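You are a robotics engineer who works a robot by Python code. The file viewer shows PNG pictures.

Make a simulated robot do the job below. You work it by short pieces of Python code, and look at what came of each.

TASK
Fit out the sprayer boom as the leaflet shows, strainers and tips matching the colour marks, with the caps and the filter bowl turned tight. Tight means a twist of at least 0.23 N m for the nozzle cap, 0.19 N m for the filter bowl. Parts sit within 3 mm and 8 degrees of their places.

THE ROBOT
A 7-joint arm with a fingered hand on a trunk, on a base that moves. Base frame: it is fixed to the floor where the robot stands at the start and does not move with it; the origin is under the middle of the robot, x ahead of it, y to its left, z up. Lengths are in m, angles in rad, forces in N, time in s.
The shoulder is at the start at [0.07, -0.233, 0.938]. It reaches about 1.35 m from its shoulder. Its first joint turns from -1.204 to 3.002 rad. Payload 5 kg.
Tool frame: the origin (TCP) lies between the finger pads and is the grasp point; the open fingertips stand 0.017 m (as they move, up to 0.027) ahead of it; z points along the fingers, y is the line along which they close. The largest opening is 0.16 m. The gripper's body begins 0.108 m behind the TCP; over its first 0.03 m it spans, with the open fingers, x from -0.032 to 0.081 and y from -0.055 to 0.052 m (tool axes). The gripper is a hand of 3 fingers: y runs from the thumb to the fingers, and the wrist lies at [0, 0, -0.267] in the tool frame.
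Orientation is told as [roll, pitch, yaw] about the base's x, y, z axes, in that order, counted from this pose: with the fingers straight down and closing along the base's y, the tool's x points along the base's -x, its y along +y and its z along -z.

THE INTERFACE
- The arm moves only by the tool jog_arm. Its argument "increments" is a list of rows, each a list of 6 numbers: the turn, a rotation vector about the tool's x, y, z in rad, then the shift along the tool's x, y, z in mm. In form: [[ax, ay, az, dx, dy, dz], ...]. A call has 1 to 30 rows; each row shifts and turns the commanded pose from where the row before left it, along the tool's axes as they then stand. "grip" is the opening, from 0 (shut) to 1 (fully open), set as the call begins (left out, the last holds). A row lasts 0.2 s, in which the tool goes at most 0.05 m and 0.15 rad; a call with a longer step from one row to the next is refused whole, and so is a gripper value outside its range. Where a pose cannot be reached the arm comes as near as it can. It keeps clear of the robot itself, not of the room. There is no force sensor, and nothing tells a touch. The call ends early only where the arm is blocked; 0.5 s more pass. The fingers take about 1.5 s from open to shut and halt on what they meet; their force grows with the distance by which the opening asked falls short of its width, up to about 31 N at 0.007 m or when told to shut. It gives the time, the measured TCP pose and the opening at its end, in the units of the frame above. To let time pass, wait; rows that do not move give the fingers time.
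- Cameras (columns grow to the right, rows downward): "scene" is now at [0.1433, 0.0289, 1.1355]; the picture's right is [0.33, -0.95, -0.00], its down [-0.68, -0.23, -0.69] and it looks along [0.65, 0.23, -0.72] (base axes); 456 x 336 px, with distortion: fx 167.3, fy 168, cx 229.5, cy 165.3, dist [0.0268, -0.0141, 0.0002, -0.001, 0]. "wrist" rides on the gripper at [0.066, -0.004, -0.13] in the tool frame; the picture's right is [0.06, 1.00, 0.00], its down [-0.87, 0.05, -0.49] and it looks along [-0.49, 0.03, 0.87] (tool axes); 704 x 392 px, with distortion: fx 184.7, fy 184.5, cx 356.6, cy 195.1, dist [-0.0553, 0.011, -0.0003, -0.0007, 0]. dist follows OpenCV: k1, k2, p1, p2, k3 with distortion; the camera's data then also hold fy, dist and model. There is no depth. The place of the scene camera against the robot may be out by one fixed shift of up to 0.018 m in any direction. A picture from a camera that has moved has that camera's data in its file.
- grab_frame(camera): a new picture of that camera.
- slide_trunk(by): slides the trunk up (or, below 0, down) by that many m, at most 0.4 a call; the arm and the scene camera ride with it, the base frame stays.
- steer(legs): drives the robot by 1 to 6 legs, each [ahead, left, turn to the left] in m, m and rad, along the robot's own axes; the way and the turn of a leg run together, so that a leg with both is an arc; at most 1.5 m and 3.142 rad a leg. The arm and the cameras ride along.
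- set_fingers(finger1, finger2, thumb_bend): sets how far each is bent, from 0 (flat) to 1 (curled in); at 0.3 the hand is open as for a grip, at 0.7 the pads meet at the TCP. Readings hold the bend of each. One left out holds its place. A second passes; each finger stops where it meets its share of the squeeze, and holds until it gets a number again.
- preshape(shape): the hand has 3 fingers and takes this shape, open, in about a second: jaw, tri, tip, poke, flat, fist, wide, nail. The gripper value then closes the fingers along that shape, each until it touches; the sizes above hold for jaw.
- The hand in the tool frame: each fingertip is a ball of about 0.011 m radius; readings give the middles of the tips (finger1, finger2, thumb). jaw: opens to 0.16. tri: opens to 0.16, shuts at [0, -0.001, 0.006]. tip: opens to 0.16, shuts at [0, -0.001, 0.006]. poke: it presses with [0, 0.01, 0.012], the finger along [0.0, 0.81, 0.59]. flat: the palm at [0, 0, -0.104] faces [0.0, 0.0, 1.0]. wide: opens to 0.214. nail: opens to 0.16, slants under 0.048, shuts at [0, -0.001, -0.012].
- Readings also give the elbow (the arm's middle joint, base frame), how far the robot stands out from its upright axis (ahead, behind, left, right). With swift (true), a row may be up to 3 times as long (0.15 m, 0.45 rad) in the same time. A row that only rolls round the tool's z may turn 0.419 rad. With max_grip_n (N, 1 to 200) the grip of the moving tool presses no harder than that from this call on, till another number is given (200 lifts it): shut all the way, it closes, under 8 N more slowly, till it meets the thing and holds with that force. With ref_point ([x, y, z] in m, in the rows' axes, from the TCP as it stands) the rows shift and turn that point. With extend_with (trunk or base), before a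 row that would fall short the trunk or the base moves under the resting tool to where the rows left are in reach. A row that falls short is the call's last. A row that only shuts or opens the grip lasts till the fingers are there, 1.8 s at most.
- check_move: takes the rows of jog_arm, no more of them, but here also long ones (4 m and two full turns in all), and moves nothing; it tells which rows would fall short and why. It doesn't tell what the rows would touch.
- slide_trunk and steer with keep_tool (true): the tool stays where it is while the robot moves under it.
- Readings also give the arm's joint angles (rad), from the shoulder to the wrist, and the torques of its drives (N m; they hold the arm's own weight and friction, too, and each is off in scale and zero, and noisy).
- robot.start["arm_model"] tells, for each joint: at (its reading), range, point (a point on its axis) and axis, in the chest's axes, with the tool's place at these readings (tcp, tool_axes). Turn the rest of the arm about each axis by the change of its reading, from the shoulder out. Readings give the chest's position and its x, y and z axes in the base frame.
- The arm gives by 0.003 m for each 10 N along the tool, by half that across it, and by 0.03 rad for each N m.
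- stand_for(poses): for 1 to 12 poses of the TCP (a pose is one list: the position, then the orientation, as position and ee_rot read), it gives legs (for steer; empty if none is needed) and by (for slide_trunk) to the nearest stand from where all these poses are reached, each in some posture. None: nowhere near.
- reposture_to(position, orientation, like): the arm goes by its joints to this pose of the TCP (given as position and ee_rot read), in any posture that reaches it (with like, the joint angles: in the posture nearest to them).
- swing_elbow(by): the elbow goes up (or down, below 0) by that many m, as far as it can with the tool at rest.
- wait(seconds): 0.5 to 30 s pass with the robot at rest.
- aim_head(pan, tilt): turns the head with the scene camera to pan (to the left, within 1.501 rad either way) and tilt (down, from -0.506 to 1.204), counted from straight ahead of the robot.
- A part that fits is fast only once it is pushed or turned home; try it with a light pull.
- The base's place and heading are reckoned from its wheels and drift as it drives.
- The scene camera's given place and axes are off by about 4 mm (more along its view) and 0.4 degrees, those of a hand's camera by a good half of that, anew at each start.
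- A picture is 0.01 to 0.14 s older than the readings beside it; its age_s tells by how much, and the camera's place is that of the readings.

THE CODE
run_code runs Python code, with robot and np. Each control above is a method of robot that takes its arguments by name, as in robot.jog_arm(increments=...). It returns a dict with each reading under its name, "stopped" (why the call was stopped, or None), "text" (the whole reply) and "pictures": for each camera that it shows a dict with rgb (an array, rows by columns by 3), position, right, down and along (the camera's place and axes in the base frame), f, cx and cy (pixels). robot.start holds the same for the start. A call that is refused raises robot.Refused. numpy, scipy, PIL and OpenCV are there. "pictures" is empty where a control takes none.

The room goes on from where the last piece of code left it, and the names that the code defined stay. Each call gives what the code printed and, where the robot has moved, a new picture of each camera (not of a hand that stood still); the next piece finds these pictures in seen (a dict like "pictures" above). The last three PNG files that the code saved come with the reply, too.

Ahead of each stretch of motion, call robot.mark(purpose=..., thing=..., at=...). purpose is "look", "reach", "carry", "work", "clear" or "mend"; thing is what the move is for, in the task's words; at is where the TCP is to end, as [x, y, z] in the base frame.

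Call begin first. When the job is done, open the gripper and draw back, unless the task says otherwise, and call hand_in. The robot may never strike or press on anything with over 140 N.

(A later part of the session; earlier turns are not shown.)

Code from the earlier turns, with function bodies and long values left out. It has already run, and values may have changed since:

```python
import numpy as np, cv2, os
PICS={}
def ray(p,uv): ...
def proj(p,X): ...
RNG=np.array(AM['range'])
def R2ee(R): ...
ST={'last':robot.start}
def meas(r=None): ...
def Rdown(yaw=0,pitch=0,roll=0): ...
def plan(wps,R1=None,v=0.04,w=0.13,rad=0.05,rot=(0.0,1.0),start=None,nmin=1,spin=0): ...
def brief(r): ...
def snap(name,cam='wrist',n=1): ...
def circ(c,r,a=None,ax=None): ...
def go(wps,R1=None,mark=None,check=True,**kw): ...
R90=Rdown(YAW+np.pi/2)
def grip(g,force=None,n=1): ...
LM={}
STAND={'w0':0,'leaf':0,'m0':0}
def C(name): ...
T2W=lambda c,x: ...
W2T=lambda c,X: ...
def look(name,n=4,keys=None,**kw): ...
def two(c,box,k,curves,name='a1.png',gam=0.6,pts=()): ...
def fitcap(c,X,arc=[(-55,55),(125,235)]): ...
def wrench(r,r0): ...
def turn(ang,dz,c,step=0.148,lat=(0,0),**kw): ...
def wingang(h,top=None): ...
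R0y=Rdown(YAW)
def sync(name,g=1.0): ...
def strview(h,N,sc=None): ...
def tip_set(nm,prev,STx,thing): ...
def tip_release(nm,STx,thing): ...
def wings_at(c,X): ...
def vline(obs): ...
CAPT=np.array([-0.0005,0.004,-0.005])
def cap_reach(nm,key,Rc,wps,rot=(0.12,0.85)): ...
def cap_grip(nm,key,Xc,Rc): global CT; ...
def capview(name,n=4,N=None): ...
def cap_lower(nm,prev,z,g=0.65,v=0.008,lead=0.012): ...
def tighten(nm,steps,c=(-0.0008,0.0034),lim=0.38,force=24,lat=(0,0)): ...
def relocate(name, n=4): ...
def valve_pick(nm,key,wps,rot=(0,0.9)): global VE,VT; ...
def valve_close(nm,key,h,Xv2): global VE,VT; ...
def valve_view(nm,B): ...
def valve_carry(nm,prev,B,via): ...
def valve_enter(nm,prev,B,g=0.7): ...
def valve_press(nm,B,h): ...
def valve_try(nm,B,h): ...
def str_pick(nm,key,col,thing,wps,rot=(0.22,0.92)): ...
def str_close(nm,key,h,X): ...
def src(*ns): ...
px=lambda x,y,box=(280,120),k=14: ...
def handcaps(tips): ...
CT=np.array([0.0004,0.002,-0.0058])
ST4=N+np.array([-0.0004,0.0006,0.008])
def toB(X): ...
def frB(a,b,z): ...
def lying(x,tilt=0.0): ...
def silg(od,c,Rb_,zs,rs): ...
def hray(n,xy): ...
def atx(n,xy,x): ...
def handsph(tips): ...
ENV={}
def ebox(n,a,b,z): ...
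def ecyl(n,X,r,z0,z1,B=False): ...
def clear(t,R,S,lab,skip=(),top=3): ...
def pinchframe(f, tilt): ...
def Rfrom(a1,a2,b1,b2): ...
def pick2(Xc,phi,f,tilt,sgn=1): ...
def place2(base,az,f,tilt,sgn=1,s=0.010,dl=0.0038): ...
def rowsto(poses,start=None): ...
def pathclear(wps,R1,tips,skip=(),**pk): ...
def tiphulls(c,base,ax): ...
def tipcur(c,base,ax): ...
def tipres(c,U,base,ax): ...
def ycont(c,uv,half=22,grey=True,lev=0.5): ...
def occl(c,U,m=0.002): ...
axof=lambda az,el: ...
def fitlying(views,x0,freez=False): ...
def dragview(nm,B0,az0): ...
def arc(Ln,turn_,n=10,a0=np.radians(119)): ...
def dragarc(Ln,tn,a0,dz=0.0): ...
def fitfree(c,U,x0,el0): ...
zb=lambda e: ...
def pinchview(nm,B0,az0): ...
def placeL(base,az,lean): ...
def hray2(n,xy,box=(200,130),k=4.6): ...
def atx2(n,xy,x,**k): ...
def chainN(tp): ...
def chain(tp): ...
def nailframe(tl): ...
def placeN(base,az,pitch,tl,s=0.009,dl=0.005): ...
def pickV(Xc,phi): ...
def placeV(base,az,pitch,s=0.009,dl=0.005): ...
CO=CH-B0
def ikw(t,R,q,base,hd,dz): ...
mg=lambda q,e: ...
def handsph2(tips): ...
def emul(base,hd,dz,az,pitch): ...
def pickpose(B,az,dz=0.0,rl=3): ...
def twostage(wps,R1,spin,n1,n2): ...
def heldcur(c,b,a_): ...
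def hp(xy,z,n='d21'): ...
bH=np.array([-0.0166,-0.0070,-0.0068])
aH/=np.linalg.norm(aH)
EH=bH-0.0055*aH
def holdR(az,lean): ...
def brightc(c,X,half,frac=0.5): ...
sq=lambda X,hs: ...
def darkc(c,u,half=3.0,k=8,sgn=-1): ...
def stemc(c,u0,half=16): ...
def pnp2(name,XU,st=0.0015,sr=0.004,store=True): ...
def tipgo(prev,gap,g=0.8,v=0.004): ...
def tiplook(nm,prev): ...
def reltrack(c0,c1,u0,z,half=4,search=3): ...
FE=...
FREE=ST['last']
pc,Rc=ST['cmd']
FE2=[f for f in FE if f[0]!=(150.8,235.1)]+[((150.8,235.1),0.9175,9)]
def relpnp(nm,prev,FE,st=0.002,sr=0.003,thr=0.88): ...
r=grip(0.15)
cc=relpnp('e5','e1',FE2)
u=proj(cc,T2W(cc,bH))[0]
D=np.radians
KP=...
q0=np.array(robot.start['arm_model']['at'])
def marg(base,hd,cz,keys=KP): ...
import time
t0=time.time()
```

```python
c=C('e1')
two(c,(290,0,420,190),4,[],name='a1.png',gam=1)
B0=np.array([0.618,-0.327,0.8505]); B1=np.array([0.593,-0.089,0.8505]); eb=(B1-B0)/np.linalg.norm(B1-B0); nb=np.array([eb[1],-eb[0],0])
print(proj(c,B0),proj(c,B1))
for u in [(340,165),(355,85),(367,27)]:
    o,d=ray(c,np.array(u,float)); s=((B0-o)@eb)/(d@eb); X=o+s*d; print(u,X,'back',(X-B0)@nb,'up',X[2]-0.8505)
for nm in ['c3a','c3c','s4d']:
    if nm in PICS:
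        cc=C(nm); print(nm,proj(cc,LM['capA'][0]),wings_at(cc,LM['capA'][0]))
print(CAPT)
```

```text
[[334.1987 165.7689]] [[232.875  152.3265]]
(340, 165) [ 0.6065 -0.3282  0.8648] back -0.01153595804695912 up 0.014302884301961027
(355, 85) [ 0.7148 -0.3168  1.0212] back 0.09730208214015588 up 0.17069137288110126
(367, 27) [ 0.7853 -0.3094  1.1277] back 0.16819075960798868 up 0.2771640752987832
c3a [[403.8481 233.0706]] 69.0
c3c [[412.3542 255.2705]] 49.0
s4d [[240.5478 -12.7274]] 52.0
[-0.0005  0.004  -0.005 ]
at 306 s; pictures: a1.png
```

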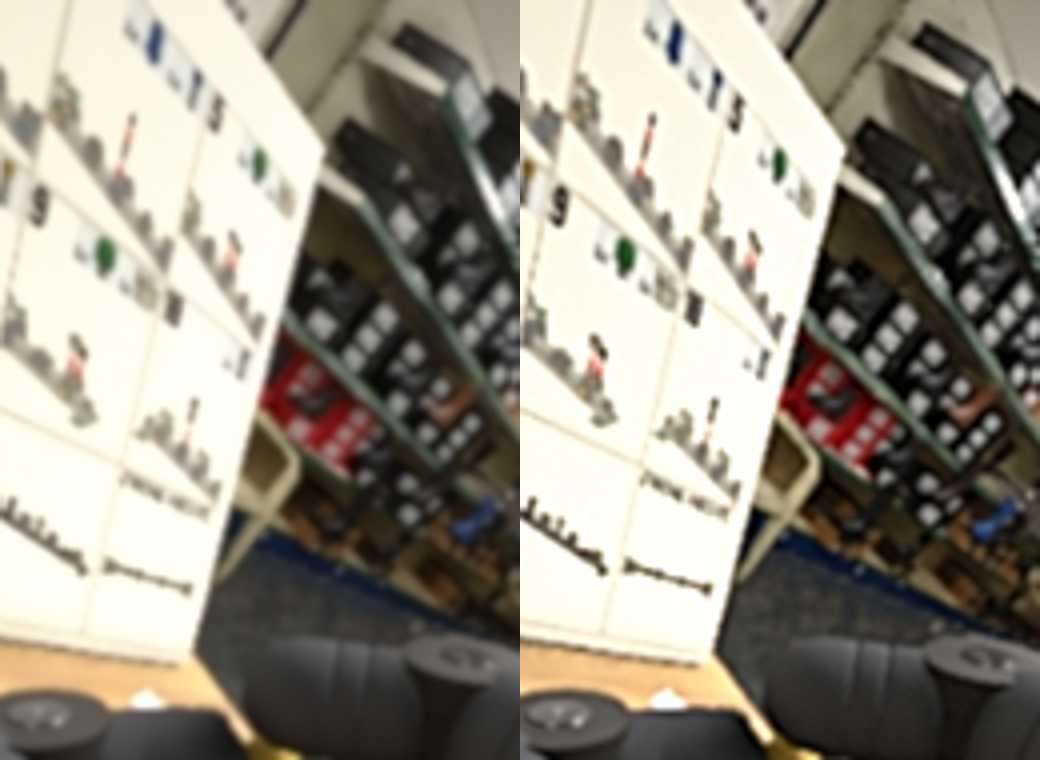

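```python
pc,Rc=ST['cmd']
robot.mark(purpose='clear',thing='yellow tip',at=[float(x) for x in pc+[0,0,0.21]])
r=robot.slide_trunk(by=0.21); ST['last']=r; brief(r); print(r['chest position'],r['chest axes'])
robot.mark(purpose='reach',thing='nozzle cap',at=[0.5345,-0.235,0.906])
r=robot.preshape(shape='jaw'); ST['last']=r; brief(r); print(r['fingertips'])
ST['cmd']=(pc+[0,0,0.21],Rc)
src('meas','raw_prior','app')
print(meas(r)[0]-ST['cmd'][0])
```

```text
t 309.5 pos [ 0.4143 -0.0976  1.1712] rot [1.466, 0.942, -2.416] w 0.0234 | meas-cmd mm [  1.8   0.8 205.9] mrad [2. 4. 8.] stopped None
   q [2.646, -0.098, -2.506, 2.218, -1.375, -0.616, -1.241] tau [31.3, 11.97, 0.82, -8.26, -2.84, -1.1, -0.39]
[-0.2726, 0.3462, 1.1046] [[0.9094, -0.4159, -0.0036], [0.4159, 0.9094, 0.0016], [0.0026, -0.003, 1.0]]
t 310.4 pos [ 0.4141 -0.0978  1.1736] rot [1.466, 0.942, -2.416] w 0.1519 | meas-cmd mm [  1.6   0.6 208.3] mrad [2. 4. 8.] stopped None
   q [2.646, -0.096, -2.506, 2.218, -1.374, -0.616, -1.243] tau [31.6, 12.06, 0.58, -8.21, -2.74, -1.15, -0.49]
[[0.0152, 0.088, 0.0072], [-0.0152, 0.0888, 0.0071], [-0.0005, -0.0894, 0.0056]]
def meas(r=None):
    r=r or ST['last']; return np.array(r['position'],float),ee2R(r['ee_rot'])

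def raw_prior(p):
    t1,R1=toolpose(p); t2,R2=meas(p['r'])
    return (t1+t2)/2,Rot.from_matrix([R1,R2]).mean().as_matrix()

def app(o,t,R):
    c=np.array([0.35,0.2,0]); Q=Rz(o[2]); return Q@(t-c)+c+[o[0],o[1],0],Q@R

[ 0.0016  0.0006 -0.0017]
at 311 s; pictures: scene, wrist
```

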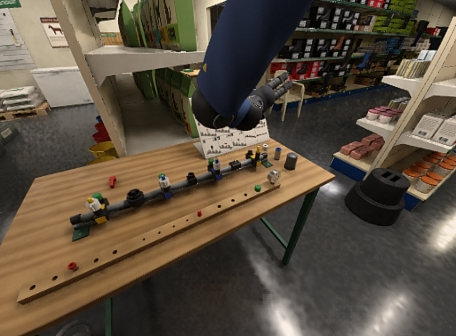

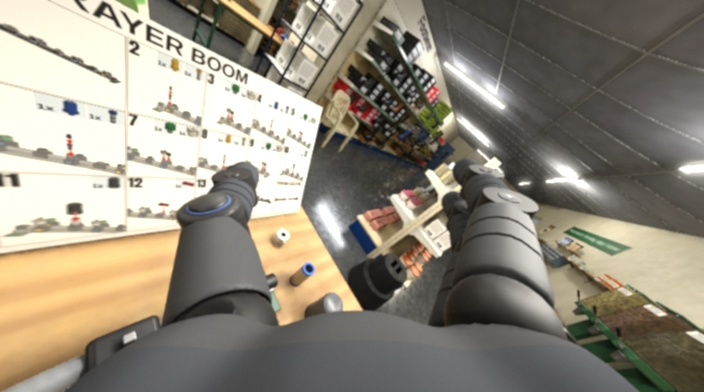

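```python
c=snap('e6',n=6); STAND['e6']=3; c=C('e6'); u=proj(c,LM['capA'][0])[0]; print(u)
f=fitcap(c,LM['capA'][0]); print(f['c'],f['r'],wings_at(c,f['c']))
aw=np.radians(165); X=f['c']
two(c,(u[0]-22,u[1]-22,u[0]+22,u[1]+22),14,[proj(c,circ(X,0.0148)),proj(c,[X-0.021*axof(aw,0),X+0.021*axof(aw,0)])],name='a1.png',gam=1.5)
RcA=Rdown(np.radians(153)); tgt=LM['capA'][0]-RcA@CAPT+[0,0,0.035]
ecyl('tip4',ST4,0.006,0.95,0.97)
wps=[tgt+[-0.012,0.012,0.09],tgt]
rows,P,Rs=plan(wps,RcA,v=0.04,w=0.13,rad=0.05,rot=(0,0.8)); print(len(rows),robot.check_move(increments=rows)['text'])
pathclear(wps,RcA,[[0.015,0.033,0.01],[-0.015,0.033,0.01],[0,-0.033,0.01]],v=0.04,w=0.13,rad=0.05,rot=(0,0.8))
```

```text
[283.9344 234.2588]
[ 0.5352 -0.2331  0.8762] 0.004471163515178832 168.0
17 every row is in reach
fingertips at the last pose, as now bent (base frame): [[0.512, -0.316, 0.898], [0.486, -0.302, 0.897], [0.58, -0.146, 0.899]]
path rows 17 min clearance [(12.7, 16, 'capA', 'f2ball'), (16.0, 16, 'capA', 'f1ball')]
at 311 s; pictures: scene, wrist, a1.png
```

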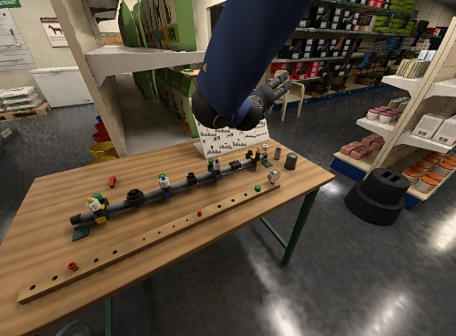

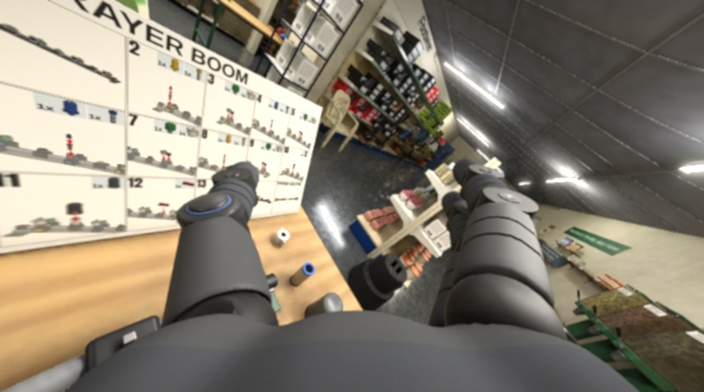

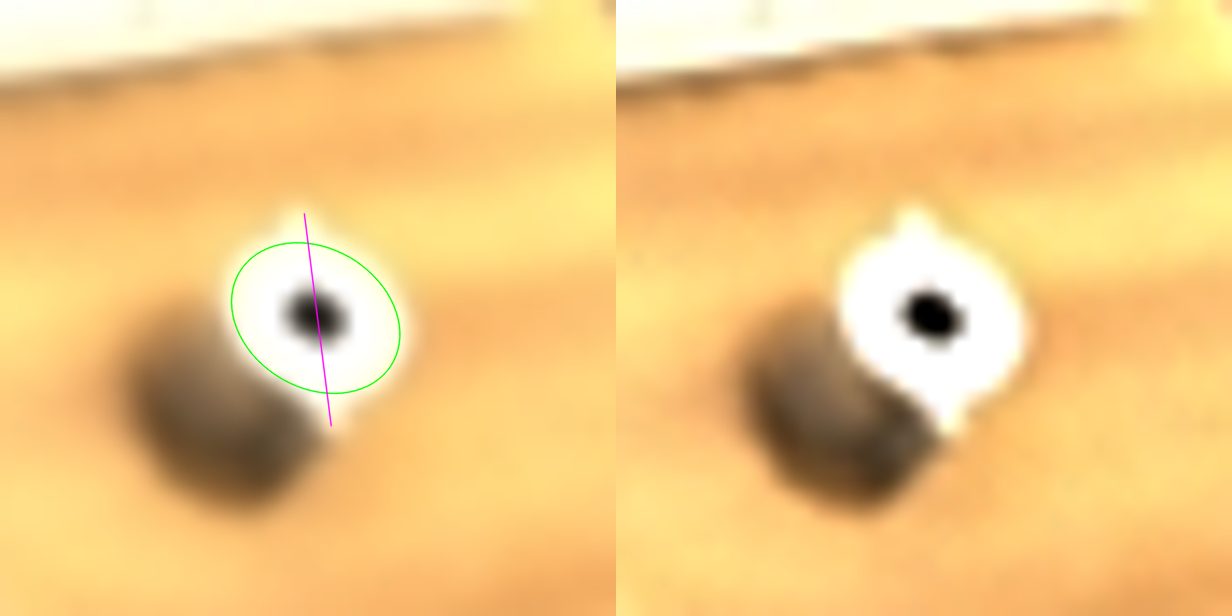

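```python
RcA=Rdown(np.radians(155)); tgt=LM['capA'][0]-RcA@CAPT+[0,0,0.035]
r=go([tgt+[-0.012,0.012,0.09],tgt],RcA,mark=('reach','nozzle cap'),grip=0.27,max_grip_n=12,v=0.04,w=0.13,rad=0.05,rot=(0,0.8))
nm='c4'; key='capA'
h=look(nm+'a',4); f=fitcap(h,LM[key][0]); print(f['c'],f['r'],f['rms'],W2T(h,f['c']),'wings',wings_at(h,f['c']))
two(h,(310,130,410,230),7,[proj(h,circ(f['c'],0.0148))],pts=[f['E']],gam=1); Xc=f['c'].copy(); print(r['fingertips'])
```

```text
t 314.3 pos [ 0.539  -0.228   0.9036] rot [-0.002, -0.002, 2.713] w 0.0444 | meas-cmd mm [ 2.3  3.5 -2.6] mrad [3. 1. 8.] stopped None
   q [2.065, 0.251, -2.337, 1.131, -1.196, 0.689, -2.316] tau [55.94, -0.04, 9.85, -9.99, -0.1, -0.22, -0.41]
  pnp [-0.5 -0.8  0.1 -0.1  0.  -0. ] capA(0.1,0.0)
c4a est [ 0.5365 -0.23    0.9044] [-0.0011 -0.0014  2.7105] est-cmd [-0.2  1.4 -1.8] [2. 1. 5.]
[ 0.5345 -0.2346  0.8762] 0.006066793090069687 0.08113963541499623 [0.0002 0.005  0.0282] wings 166.0
[[0.0148, 0.0318, 0.0066], [-0.0149, 0.0325, 0.0056], [-0.0002, -0.0333, 0.0038]]
at 314 s; pictures: scene, wrist, a1.png
```

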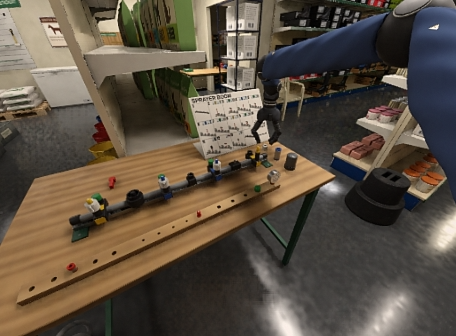

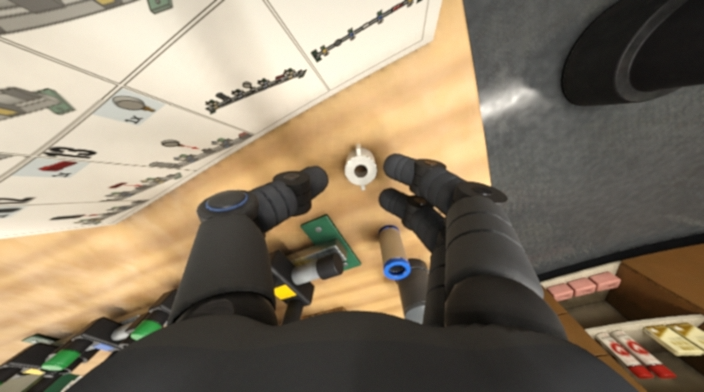

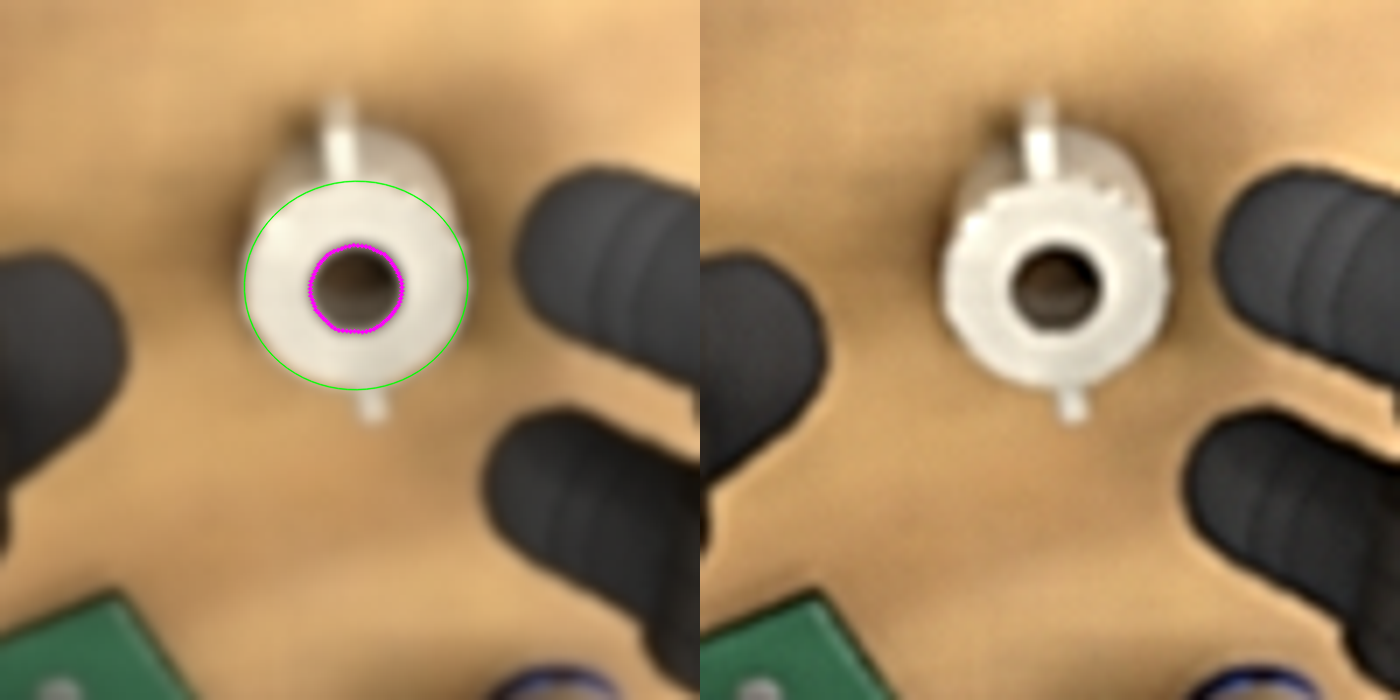

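```python
h=cap_grip('c4','capA',Xc,RcA); print(ST['last']['fingertips'])
```

```text
t 315.5 pos [ 0.5379 -0.2295  0.8695] rot [-0.002, 0.0, 2.713] w 0.0395 | meas-cmd mm [ 1.2  1.7 -1.7] mrad [ 2. -1.  8.] stopped None
   q [2.012, 0.272, -2.286, 1.131, -1.21, 0.623, -2.321] tau [56.58, -1.02, 10.18, -9.04, -0.13, -0.1, -0.41]
  pnp [ 0.6 -1.  -0.4  0.   0.   0. ] capA(0.0,-0.1)
c4b est [ 0.5371 -0.2312  0.8691] [-0.0024  0.0001  2.7104] est-cmd [ 0.4 -0.  -2.2] [ 2. -1.  5.]
[ 0.5346 -0.2347  0.8762] [-0.0009  0.0042 -0.0072]
t 316.8 pos [ 0.5379 -0.2292  0.8697] rot [-0.002, 0.0, 2.713] w 0.0218 | meas-cmd mm [ 1.2  2.  -1.5] mrad [ 2. -1.  8.] stopped None
   q [2.012, 0.272, -2.286, 1.131, -1.21, 0.625, -2.321] tau [55.51, -0.46, 10.05, -8.87, -0.1, -0.19, -0.39]
   tips [[0.0152, 0.0192, 0.0056], [-0.0156, 0.0196, 0.0066], [0.0008, -0.0243, 0.0053]] [0.66, 0.65, 0.64]
c4c no landmarks
c4c est [ 0.5365 -0.23    0.8696] [-0.0024 -0.0001  2.7105] est-cmd [-0.1  1.3 -1.6] [ 2. -1.  5.]
[ 0.5368 -0.2301  0.8762] 0.006197652178142223 [ 0.0002 -0.     -0.0066]
wing world 163  in hand 8
[[0.0152, 0.0192, 0.0056], [-0.0156, 0.0196, 0.0066], [0.0008, -0.0243, 0.0053]]
at 317 s; pictures: scene, wrist, a1.png
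```

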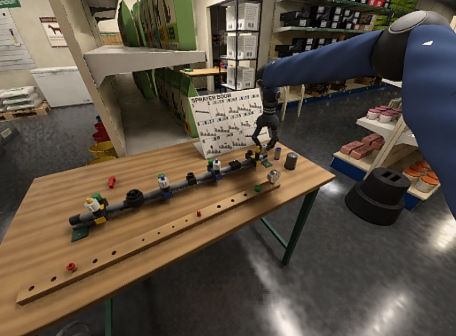

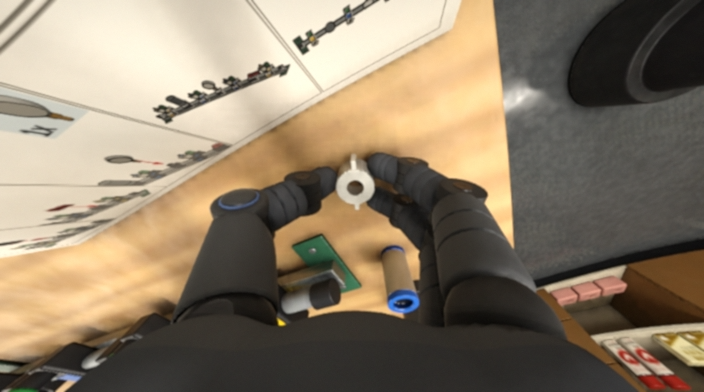

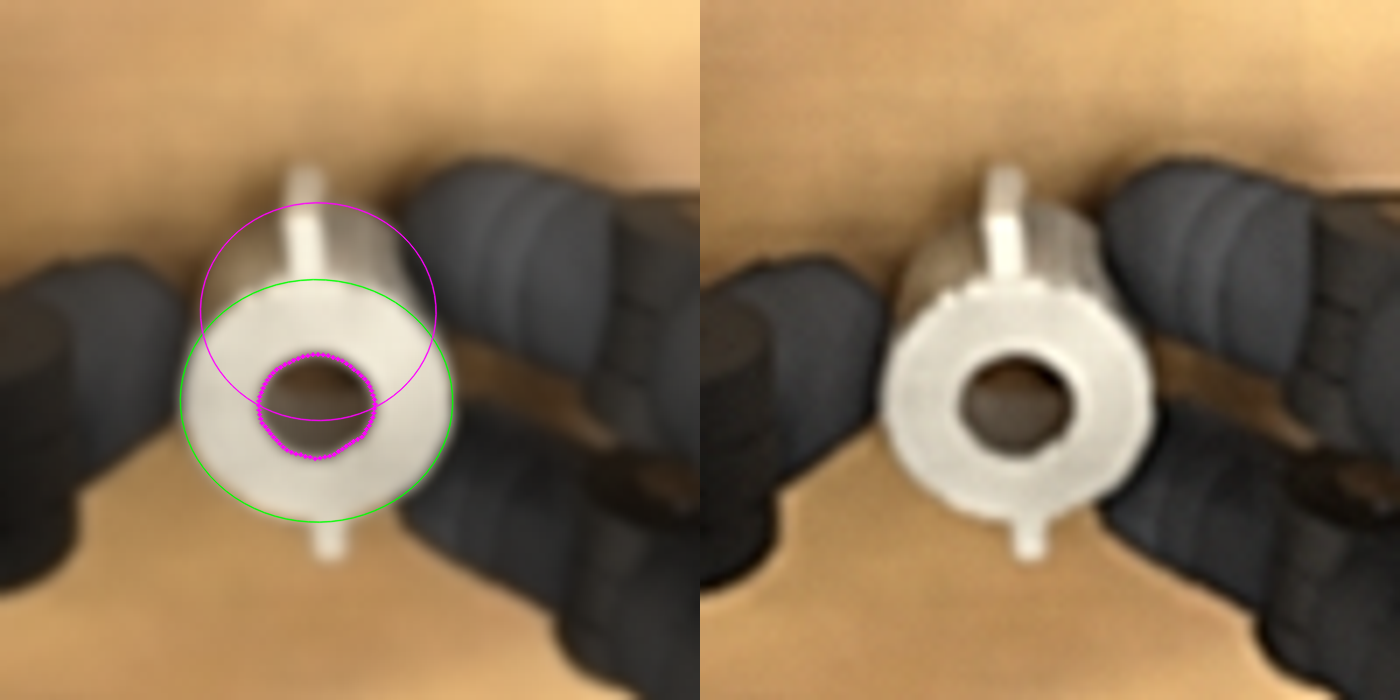

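```python
NC=LM['n4f'][0].copy(); R1=Rdown(np.radians(80)); ENV.pop('capA',None)
h=sync('c4c',0.5); tgt=np.r_[NC[:2],1.003]-R1@CT
wps=[h['t']+[0,0,0.09],tgt+[0.03,-0.03,0.035],tgt+[0,0,0.025],tgt]; pk=dict(v=0.035,w=0.13,rad=0.035,rot=(0.12,0.85))
pathclear(wps,R1,ST['last']['fingertips'],**pk)
r=go(wps,R1,mark=('carry','nozzle cap'),**pk); print(r['fingertips'])
h=capview('c4d')
```

```text
path rows 16 min clearance [(6.5, 0, 'table', 'f2ball'), (10.2, 0, 'table', 'f2ball')]
t 320.4 pos [ 0.4064 -0.0946  0.9975] rot [0.01, 0.003, 1.402] w 0.0199 | meas-cmd mm [2.3 1.  1.1] mrad [-1. 10.  6.] stopped None
   q [2.274, 0.387, -2.164, 1.639, -1.251, 0.621, -0.677] tau [45.22, -1.64, 12.71, -8.53, -0.13, -0.07, -0.5]
[[0.0152, 0.0192, 0.0056], [-0.0147, 0.0193, 0.006], [-0.0002, -0.0222, 0.0053]]
  pnp [-0.3 -0.3  0.7  0.7 -0.   0.1] n4b(0.2,-0.0) lab4(-0.2,-0.5) screwR(0.1,0.8) lab3(-0.1,0.2) val3(0.1,0.2)
c4d est [ 0.405  -0.0957  0.9976] [0.0099 0.0022 1.3986] est-cmd [ 0.9 -0.   1.2] [-0. 10.  2.]
cap in hand [ 0.2308  1.4502 -6.6292] rms 0.21 cap - tube [-0.4446  0.2192 64.1051] model [ 0.9912 -0.0415 64.1051]
at 320 s; pictures: scene, wrist, a1.png
```

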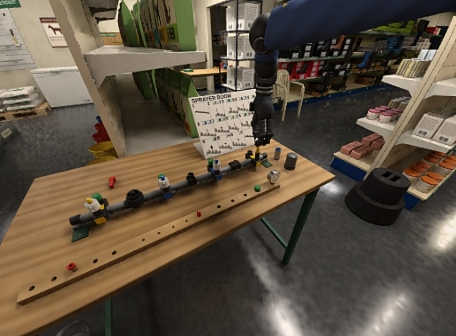

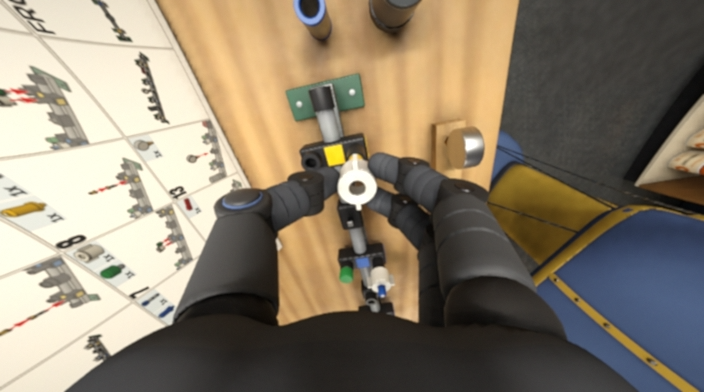

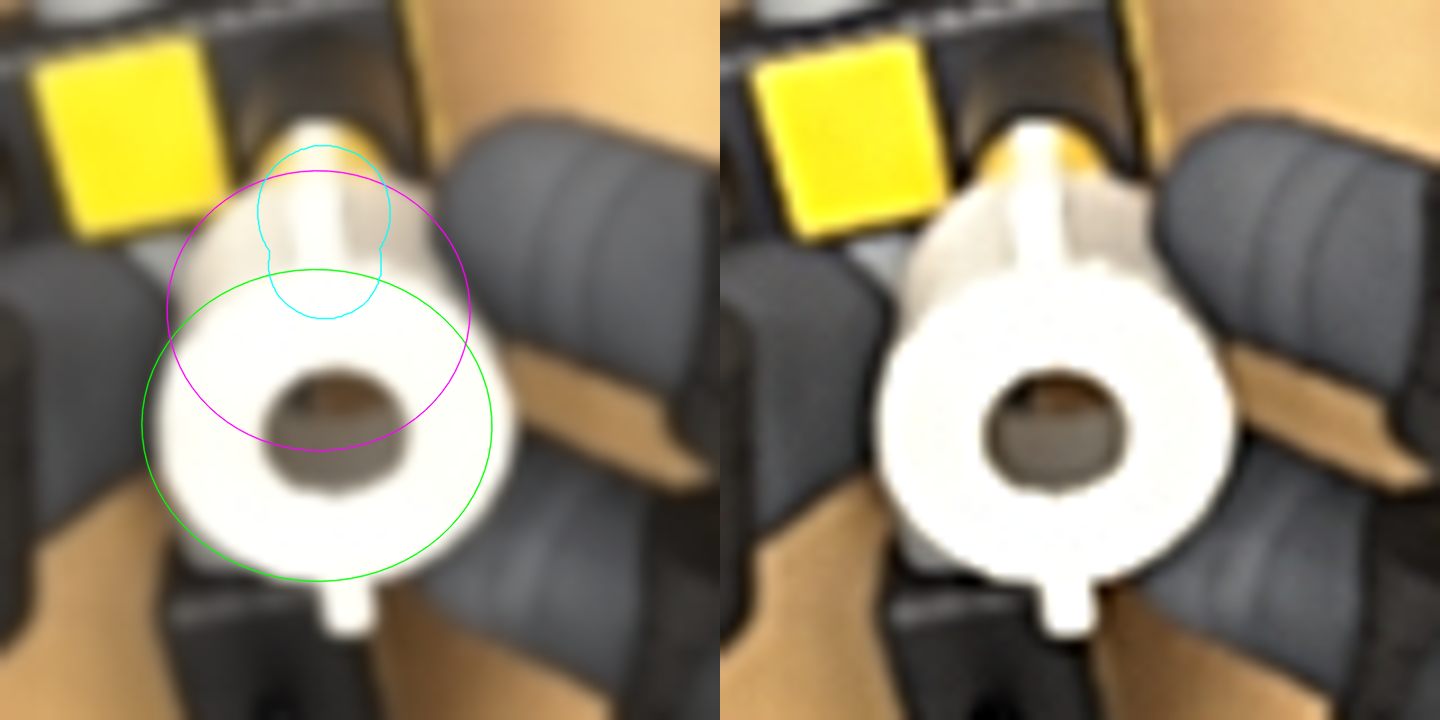

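```python
CT=np.array([0.0002,0.0015,-0.0066])
h=cap_lower('c4e','c4d',0.976); print(ST['last']['fingertips'])
```

```text
t 321.8 pos [ 0.4083 -0.0943  0.9683] rot [0.001, 0.003, 1.401] w 0.0199 | meas-cmd mm [ 2.7  1.6 -1.1] mrad [-3.  1.  5.] stopped None
   q [2.241, 0.4, -2.159, 1.663, -1.227, 0.572, -0.651] tau [46.12, -1.51, 13.15, -8.27, -0.13, -0.28, -0.46]
  pnp [-0.9  0.7  0.6  0.5  0.1  0.4] screwR(0.2,0.3) lab3(0.2,0.1)
c4e est [ 0.4053 -0.0948  0.9692] [0.0013 0.0036 1.3987] est-cmd [-0.3  1.2 -0.2] [-3.  2.  2.]
cap in hand [ 0.39    1.4304 -6.5994] rms 0.15 cap - tube [-0.2541  0.9993 35.6766] model [-0.2901  1.1984 35.6766]
[[0.0152, 0.0192, 0.0056], [-0.0147, 0.0193, 0.006], [-0.0002, -0.0222, 0.0053]]
at 322 s; pictures: scene, wrist, a1.png
```

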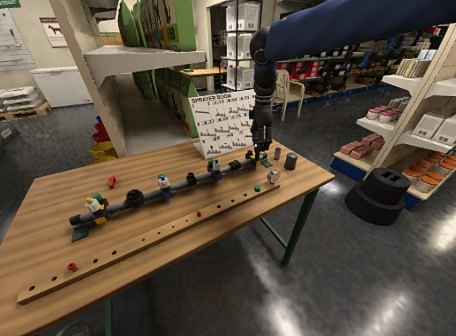

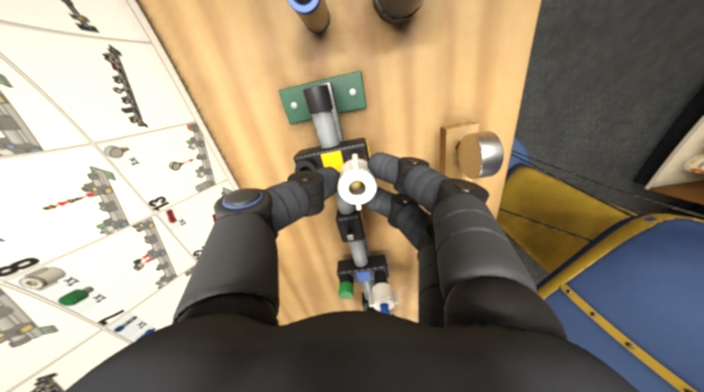

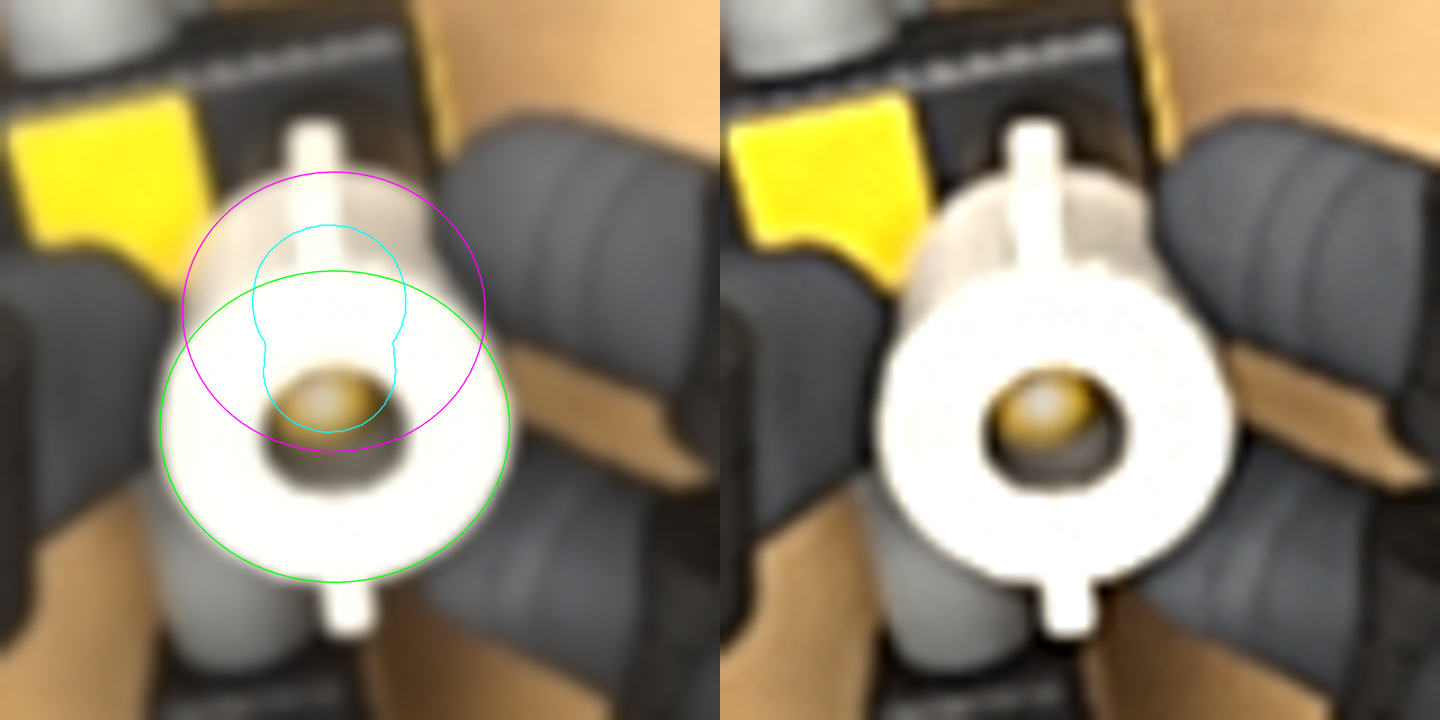

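```python
FREE=ST['last']; NC0=NC.copy(); NC=NC0+[0.0005,0.0005,0]
h=cap_lower('c4f','c4e',0.963,g=0.7,v=0.003,lead=0.010); wrench(ST['last'],FREE); print(ST['last']['fingertips'])
```

```text
t 323.2 pos [ 0.4073 -0.0952  0.9565] rot [0.0, -0.006, 1.394] w 0.0198 | meas-cmd mm [1.2 0.2 0.1] mrad [ 6. -1. -2.] stopped None
   q [2.229, 0.405, -2.168, 1.672, -1.203, 0.564, -0.632] tau [46.65, -2.39, 12.54, -8.76, -0.07, -0.41, -0.41]
  pnp [ 0.   0.4  0.2  0.2 -0.   0. ] screwR(-0.1,0.4) lab3(0.0,0.1)
c4f est [ 0.4056 -0.0954  0.9569] [ 0.0006 -0.0062  1.3901] est-cmd [-0.5  0.1  0.5] [ 6. -1. -6.]
cap in hand [ 0.3105  1.5829 -6.6006] rms 0.20 cap - tube [-0.5931 -0.0518 23.3307] model [-0.4917  0.0419 23.3307]
   push N [ 1.   0.  -0.3] twist(cw) 0.05
[[0.0152, 0.0192, 0.0056], [-0.0147, 0.0193, 0.006], [-0.0002, -0.0222, 0.0053]]
at 323 s; pictures: scene, wrist, a1.png
```

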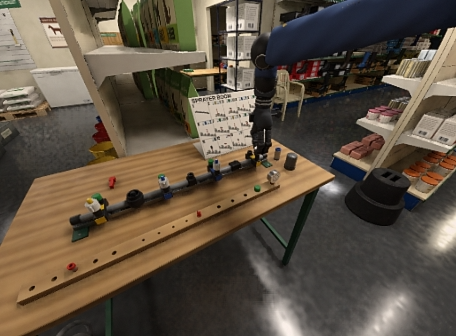

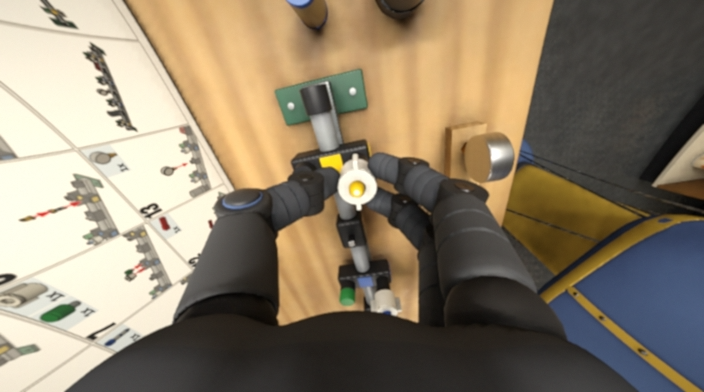

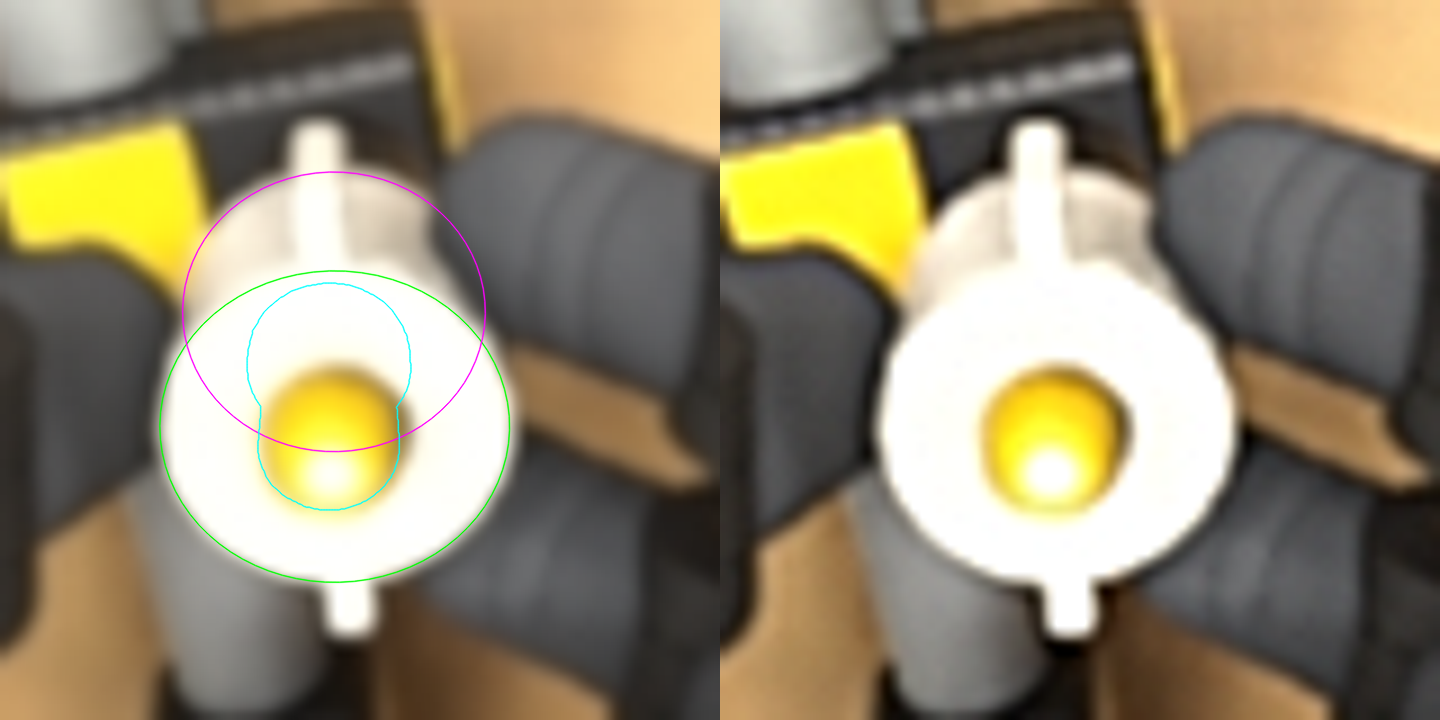

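```python
NC=NC0+[0.0003,0.0003,0]
h=cap_lower('c4g','c4f',NC[2]+0.0142,g=0.6,v=0.003,lead=0.006); wrench(ST['last'],FREE); print(ST['last']['fingertips']); wingang(h)
```

```text
t 324.6 pos [ 0.4069 -0.0947  0.9497] rot [-0.003, 0.002, 1.401] w 0.0203 | meas-cmd mm [1.  0.9 2. ] mrad [-2. -3.  5.] stopped None
   q [2.224, 0.403, -2.169, 1.677, -1.199, 0.548, -0.634] tau [43.45, -2.6, 11.69, -9.06, 0.58, -0.85, -0.47]
  pnp [-0.1  0.5  0.8  0.5 -0.   0.1] screwR(-0.2,0.1) lab3(0.0,0.1)
c4g est [ 0.4054 -0.0948  0.9499] [-0.0032  0.0028  1.3988] est-cmd [-0.5  0.8  2.1] [-3. -3.  3.]
cap in hand [ 0.1101  2.0941 -6.6021] rms 0.27 cap - tube [-1.0872  1.056  16.3127] model [-0.5172  0.8657 16.3127]
   push N [ 3.7  0.9 -4.3] twist(cw) -0.01
[[0.0152, 0.0192, 0.0056], [-0.0147, 0.0193, 0.006], [-0.0002, -0.0218, 0.0043]]
wing world 89  in hand 9
at 325 s; pictures: scene, wrist, a1.png
```

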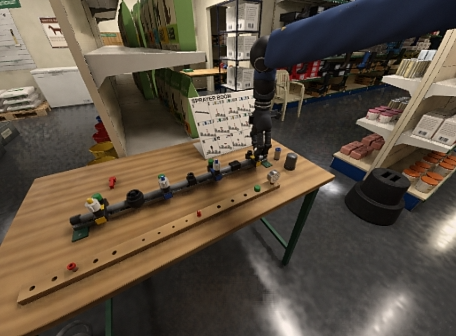

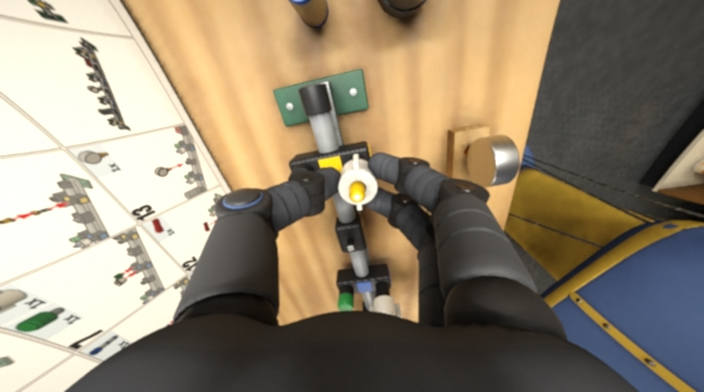

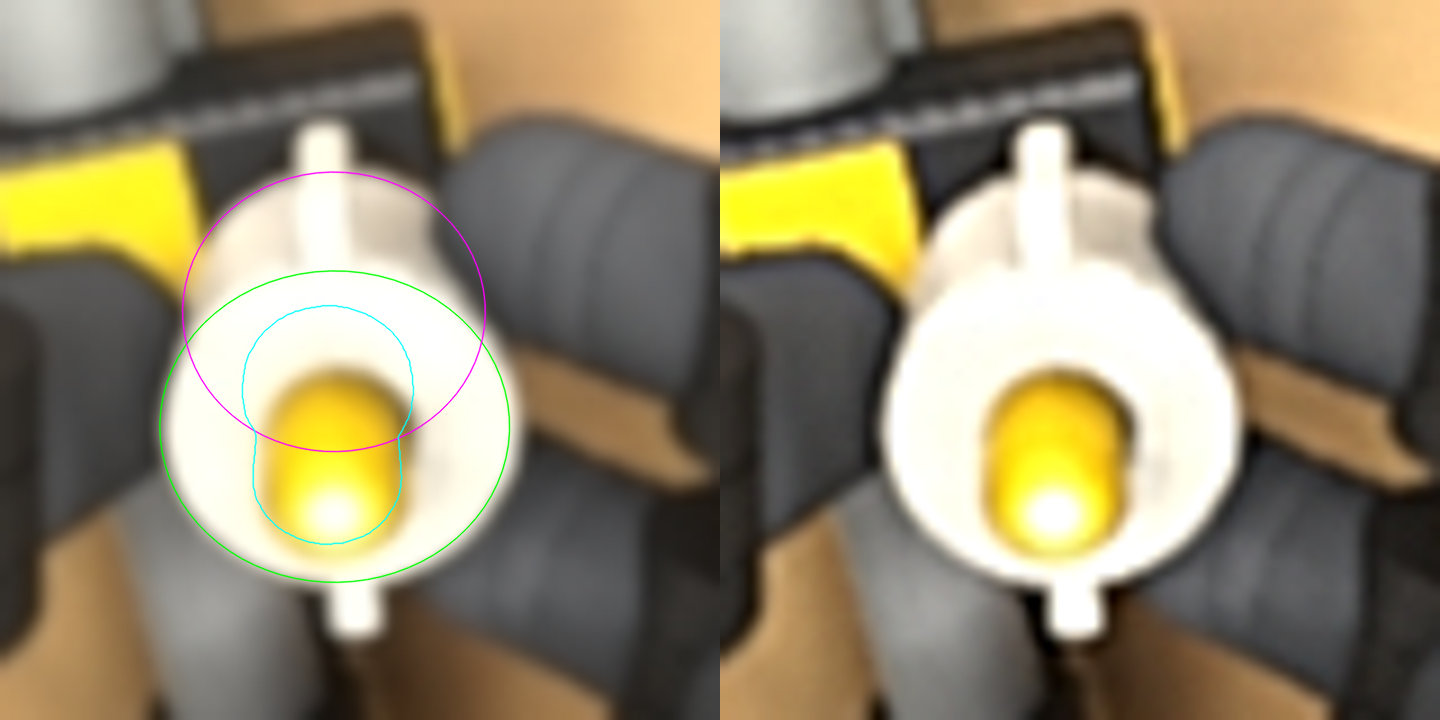

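```python
CT=np.array([0.0001,0.0021,-0.0066])
r=turn(1.48,0.0008,(0.0002,0.0022),lat=(-0.0005,0.0003),grip=0,max_grip_n=16); print('twist',r['joint torques'][6]+0.44,r['fingertips']); wrench(r,FREE)
h=capview('c4h'); wingang(h)
```

```text
t 327.1 pos [ 0.4048 -0.096   0.9471] rot [0.002, -0.004, -0.075] w 0.0207 | meas-cmd mm [1.6 1.4 0.2] mrad [ 2. -4.  9.] stopped None
   q [2.189, 0.426, -2.114, 1.676, -1.251, 0.518, 0.827] tau [45.2, -2.11, 13.1, -8.86, 0.77, -0.98, -0.3]
twist 0.14 [[0.0149, 0.0175, 0.0053], [-0.015, 0.0175, 0.0059], [-0.0002, -0.0218, 0.0043]]
   push N [ 3.   2.  -2.6] twist(cw) 0.16
  pnp [ 0.2 -0.5  0.5 -0.2 -0.1  0.5] n4b(-0.1,0.2) screwR(0.6,0.2) lab3(0.0,-0.2)
c4h est [ 0.404  -0.0971  0.9475] [ 0.0015 -0.0036 -0.0772] est-cmd [0.8 0.2 0.6] [ 1. -4.  7.]
cap in hand [-0.0343  1.4502 -6.6005] rms 0.32 cap - tube [-0.2436 -0.1062 14.004 ] model [-0.3273  0.5521 14.004 ]
wing world 8  in hand 12
at 327 s; pictures: scene, wrist, a1.png
```

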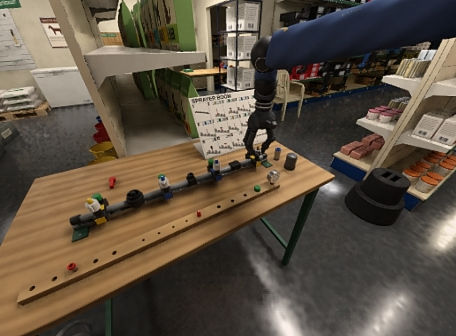

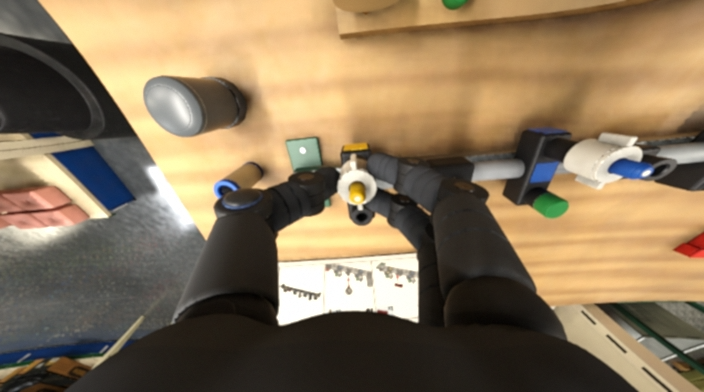

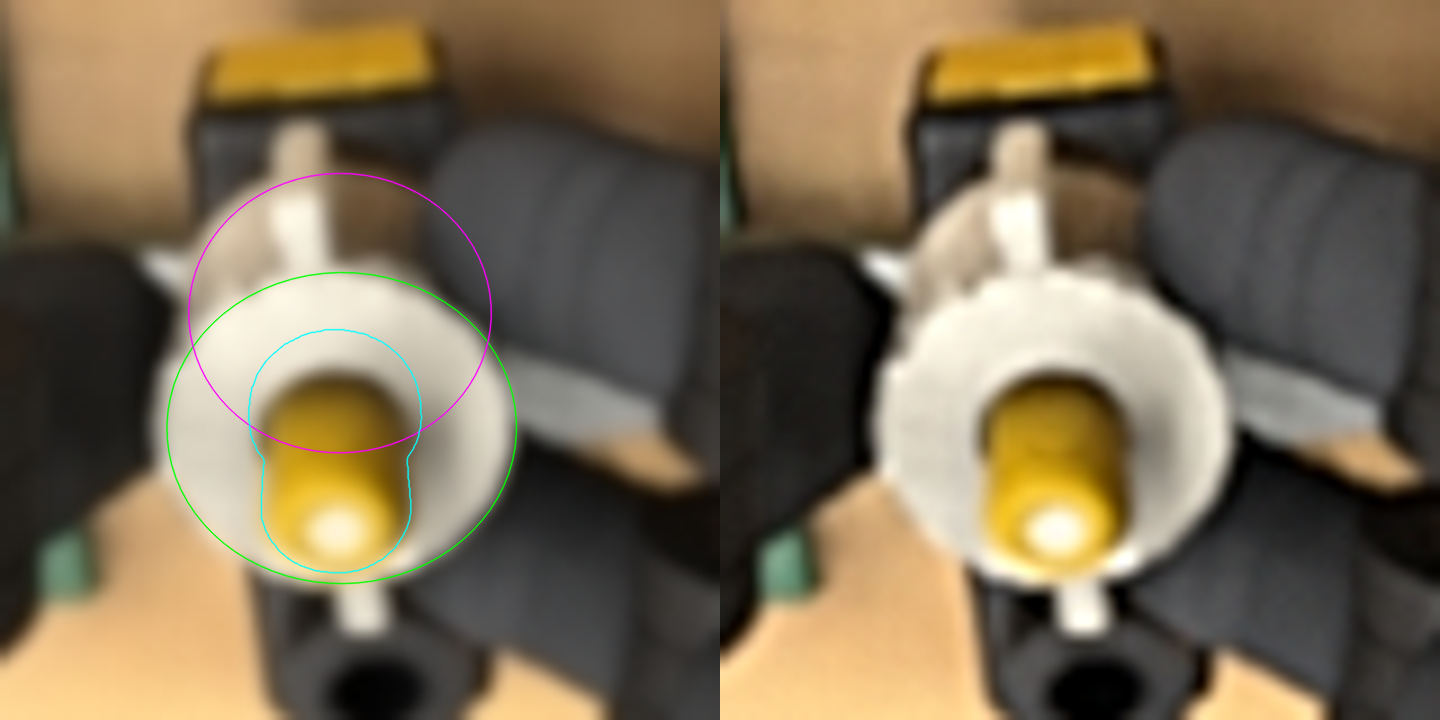

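```python
h=tighten('c4i',[0.2,0.1],c=(0,0.002),lat=(-0.0003,-0.0003)); wrench(ST['last'],FREE)
```

```text
t 328.2 pos [ 0.4049 -0.0964  0.947 ] rot [0.001, -0.004, -0.269] w 0.0208 | meas-cmd mm [2.4 1.2 0.1] mrad [-0. -4. 15.] stopped None
   q [2.183, 0.433, -2.101, 1.677, -1.262, 0.511, 1.019] tau [45.55, -2.41, 13.18, -7.64, 0.2, 0.05, -0.14]
  pnp [-0.1  0.1 -0.4 -0.2  0.1  0.1] screwR(0.3,0.1) lab3(0.1,0.1) val3(-0.1,-0.1)
c4i0 est [ 0.4034 -0.097   0.9469] [ 0.0017 -0.0042 -0.2724] est-cmd [ 1.   0.6 -0.1] [ 0. -4. 11.]
cap in hand [-0.4608  1.6726 -6.5984] rms 0.30 cap - tube [-0.0521  0.1085 13.3463] model [-0.4773  0.671  13.3463]
wing world 178  in hand 14
== twist 0.30 [[0.0149, 0.0175, 0.0053], [-0.015, 0.0175, 0.0059], [0.0006, -0.0212, 0.0048]]
t 328.9 pos [ 0.4046 -0.0964  0.947 ] rot [0.005, -0.004, -0.361] w 0.0207 | meas-cmd mm [2.3 1.1 0.1] mrad [ 3. -6. 23.] stopped None
   q [2.173, 0.438, -2.087, 1.676, -1.274, 0.506, 1.107] tau [46.15, -1.85, 13.19, -8.46, -0.05, -0.59, 0.06]
  pnp [-0.2  0.1 -0.3 -0.2 -0.   0.4] screwR(0.2,0.7) lab3(-0.0,0.1) val3(-0.0,-0.1)
c4i1 est [ 0.4027 -0.0967  0.9466] [ 0.0057 -0.003  -0.364 ] est-cmd [ 0.4  0.8 -0.4] [ 4. -5. 20.]
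cap in hand [-0.5872  1.6997 -6.6002] rms 0.26 cap - tube [-0.542   0.1905 13.0452] model [-1.0416  0.8092 13.0452]
wing world 177  in hand 18
== twist 0.50 [[0.0149, 0.0175, 0.0053], [-0.015, 0.0175, 0.0059], [0.0006, -0.0212, 0.0048]]
   push N [ 0.6  1.1 -0.8] twist(cw) 0.52
at 329 s; pictures: scene, wrist, a1.png
```

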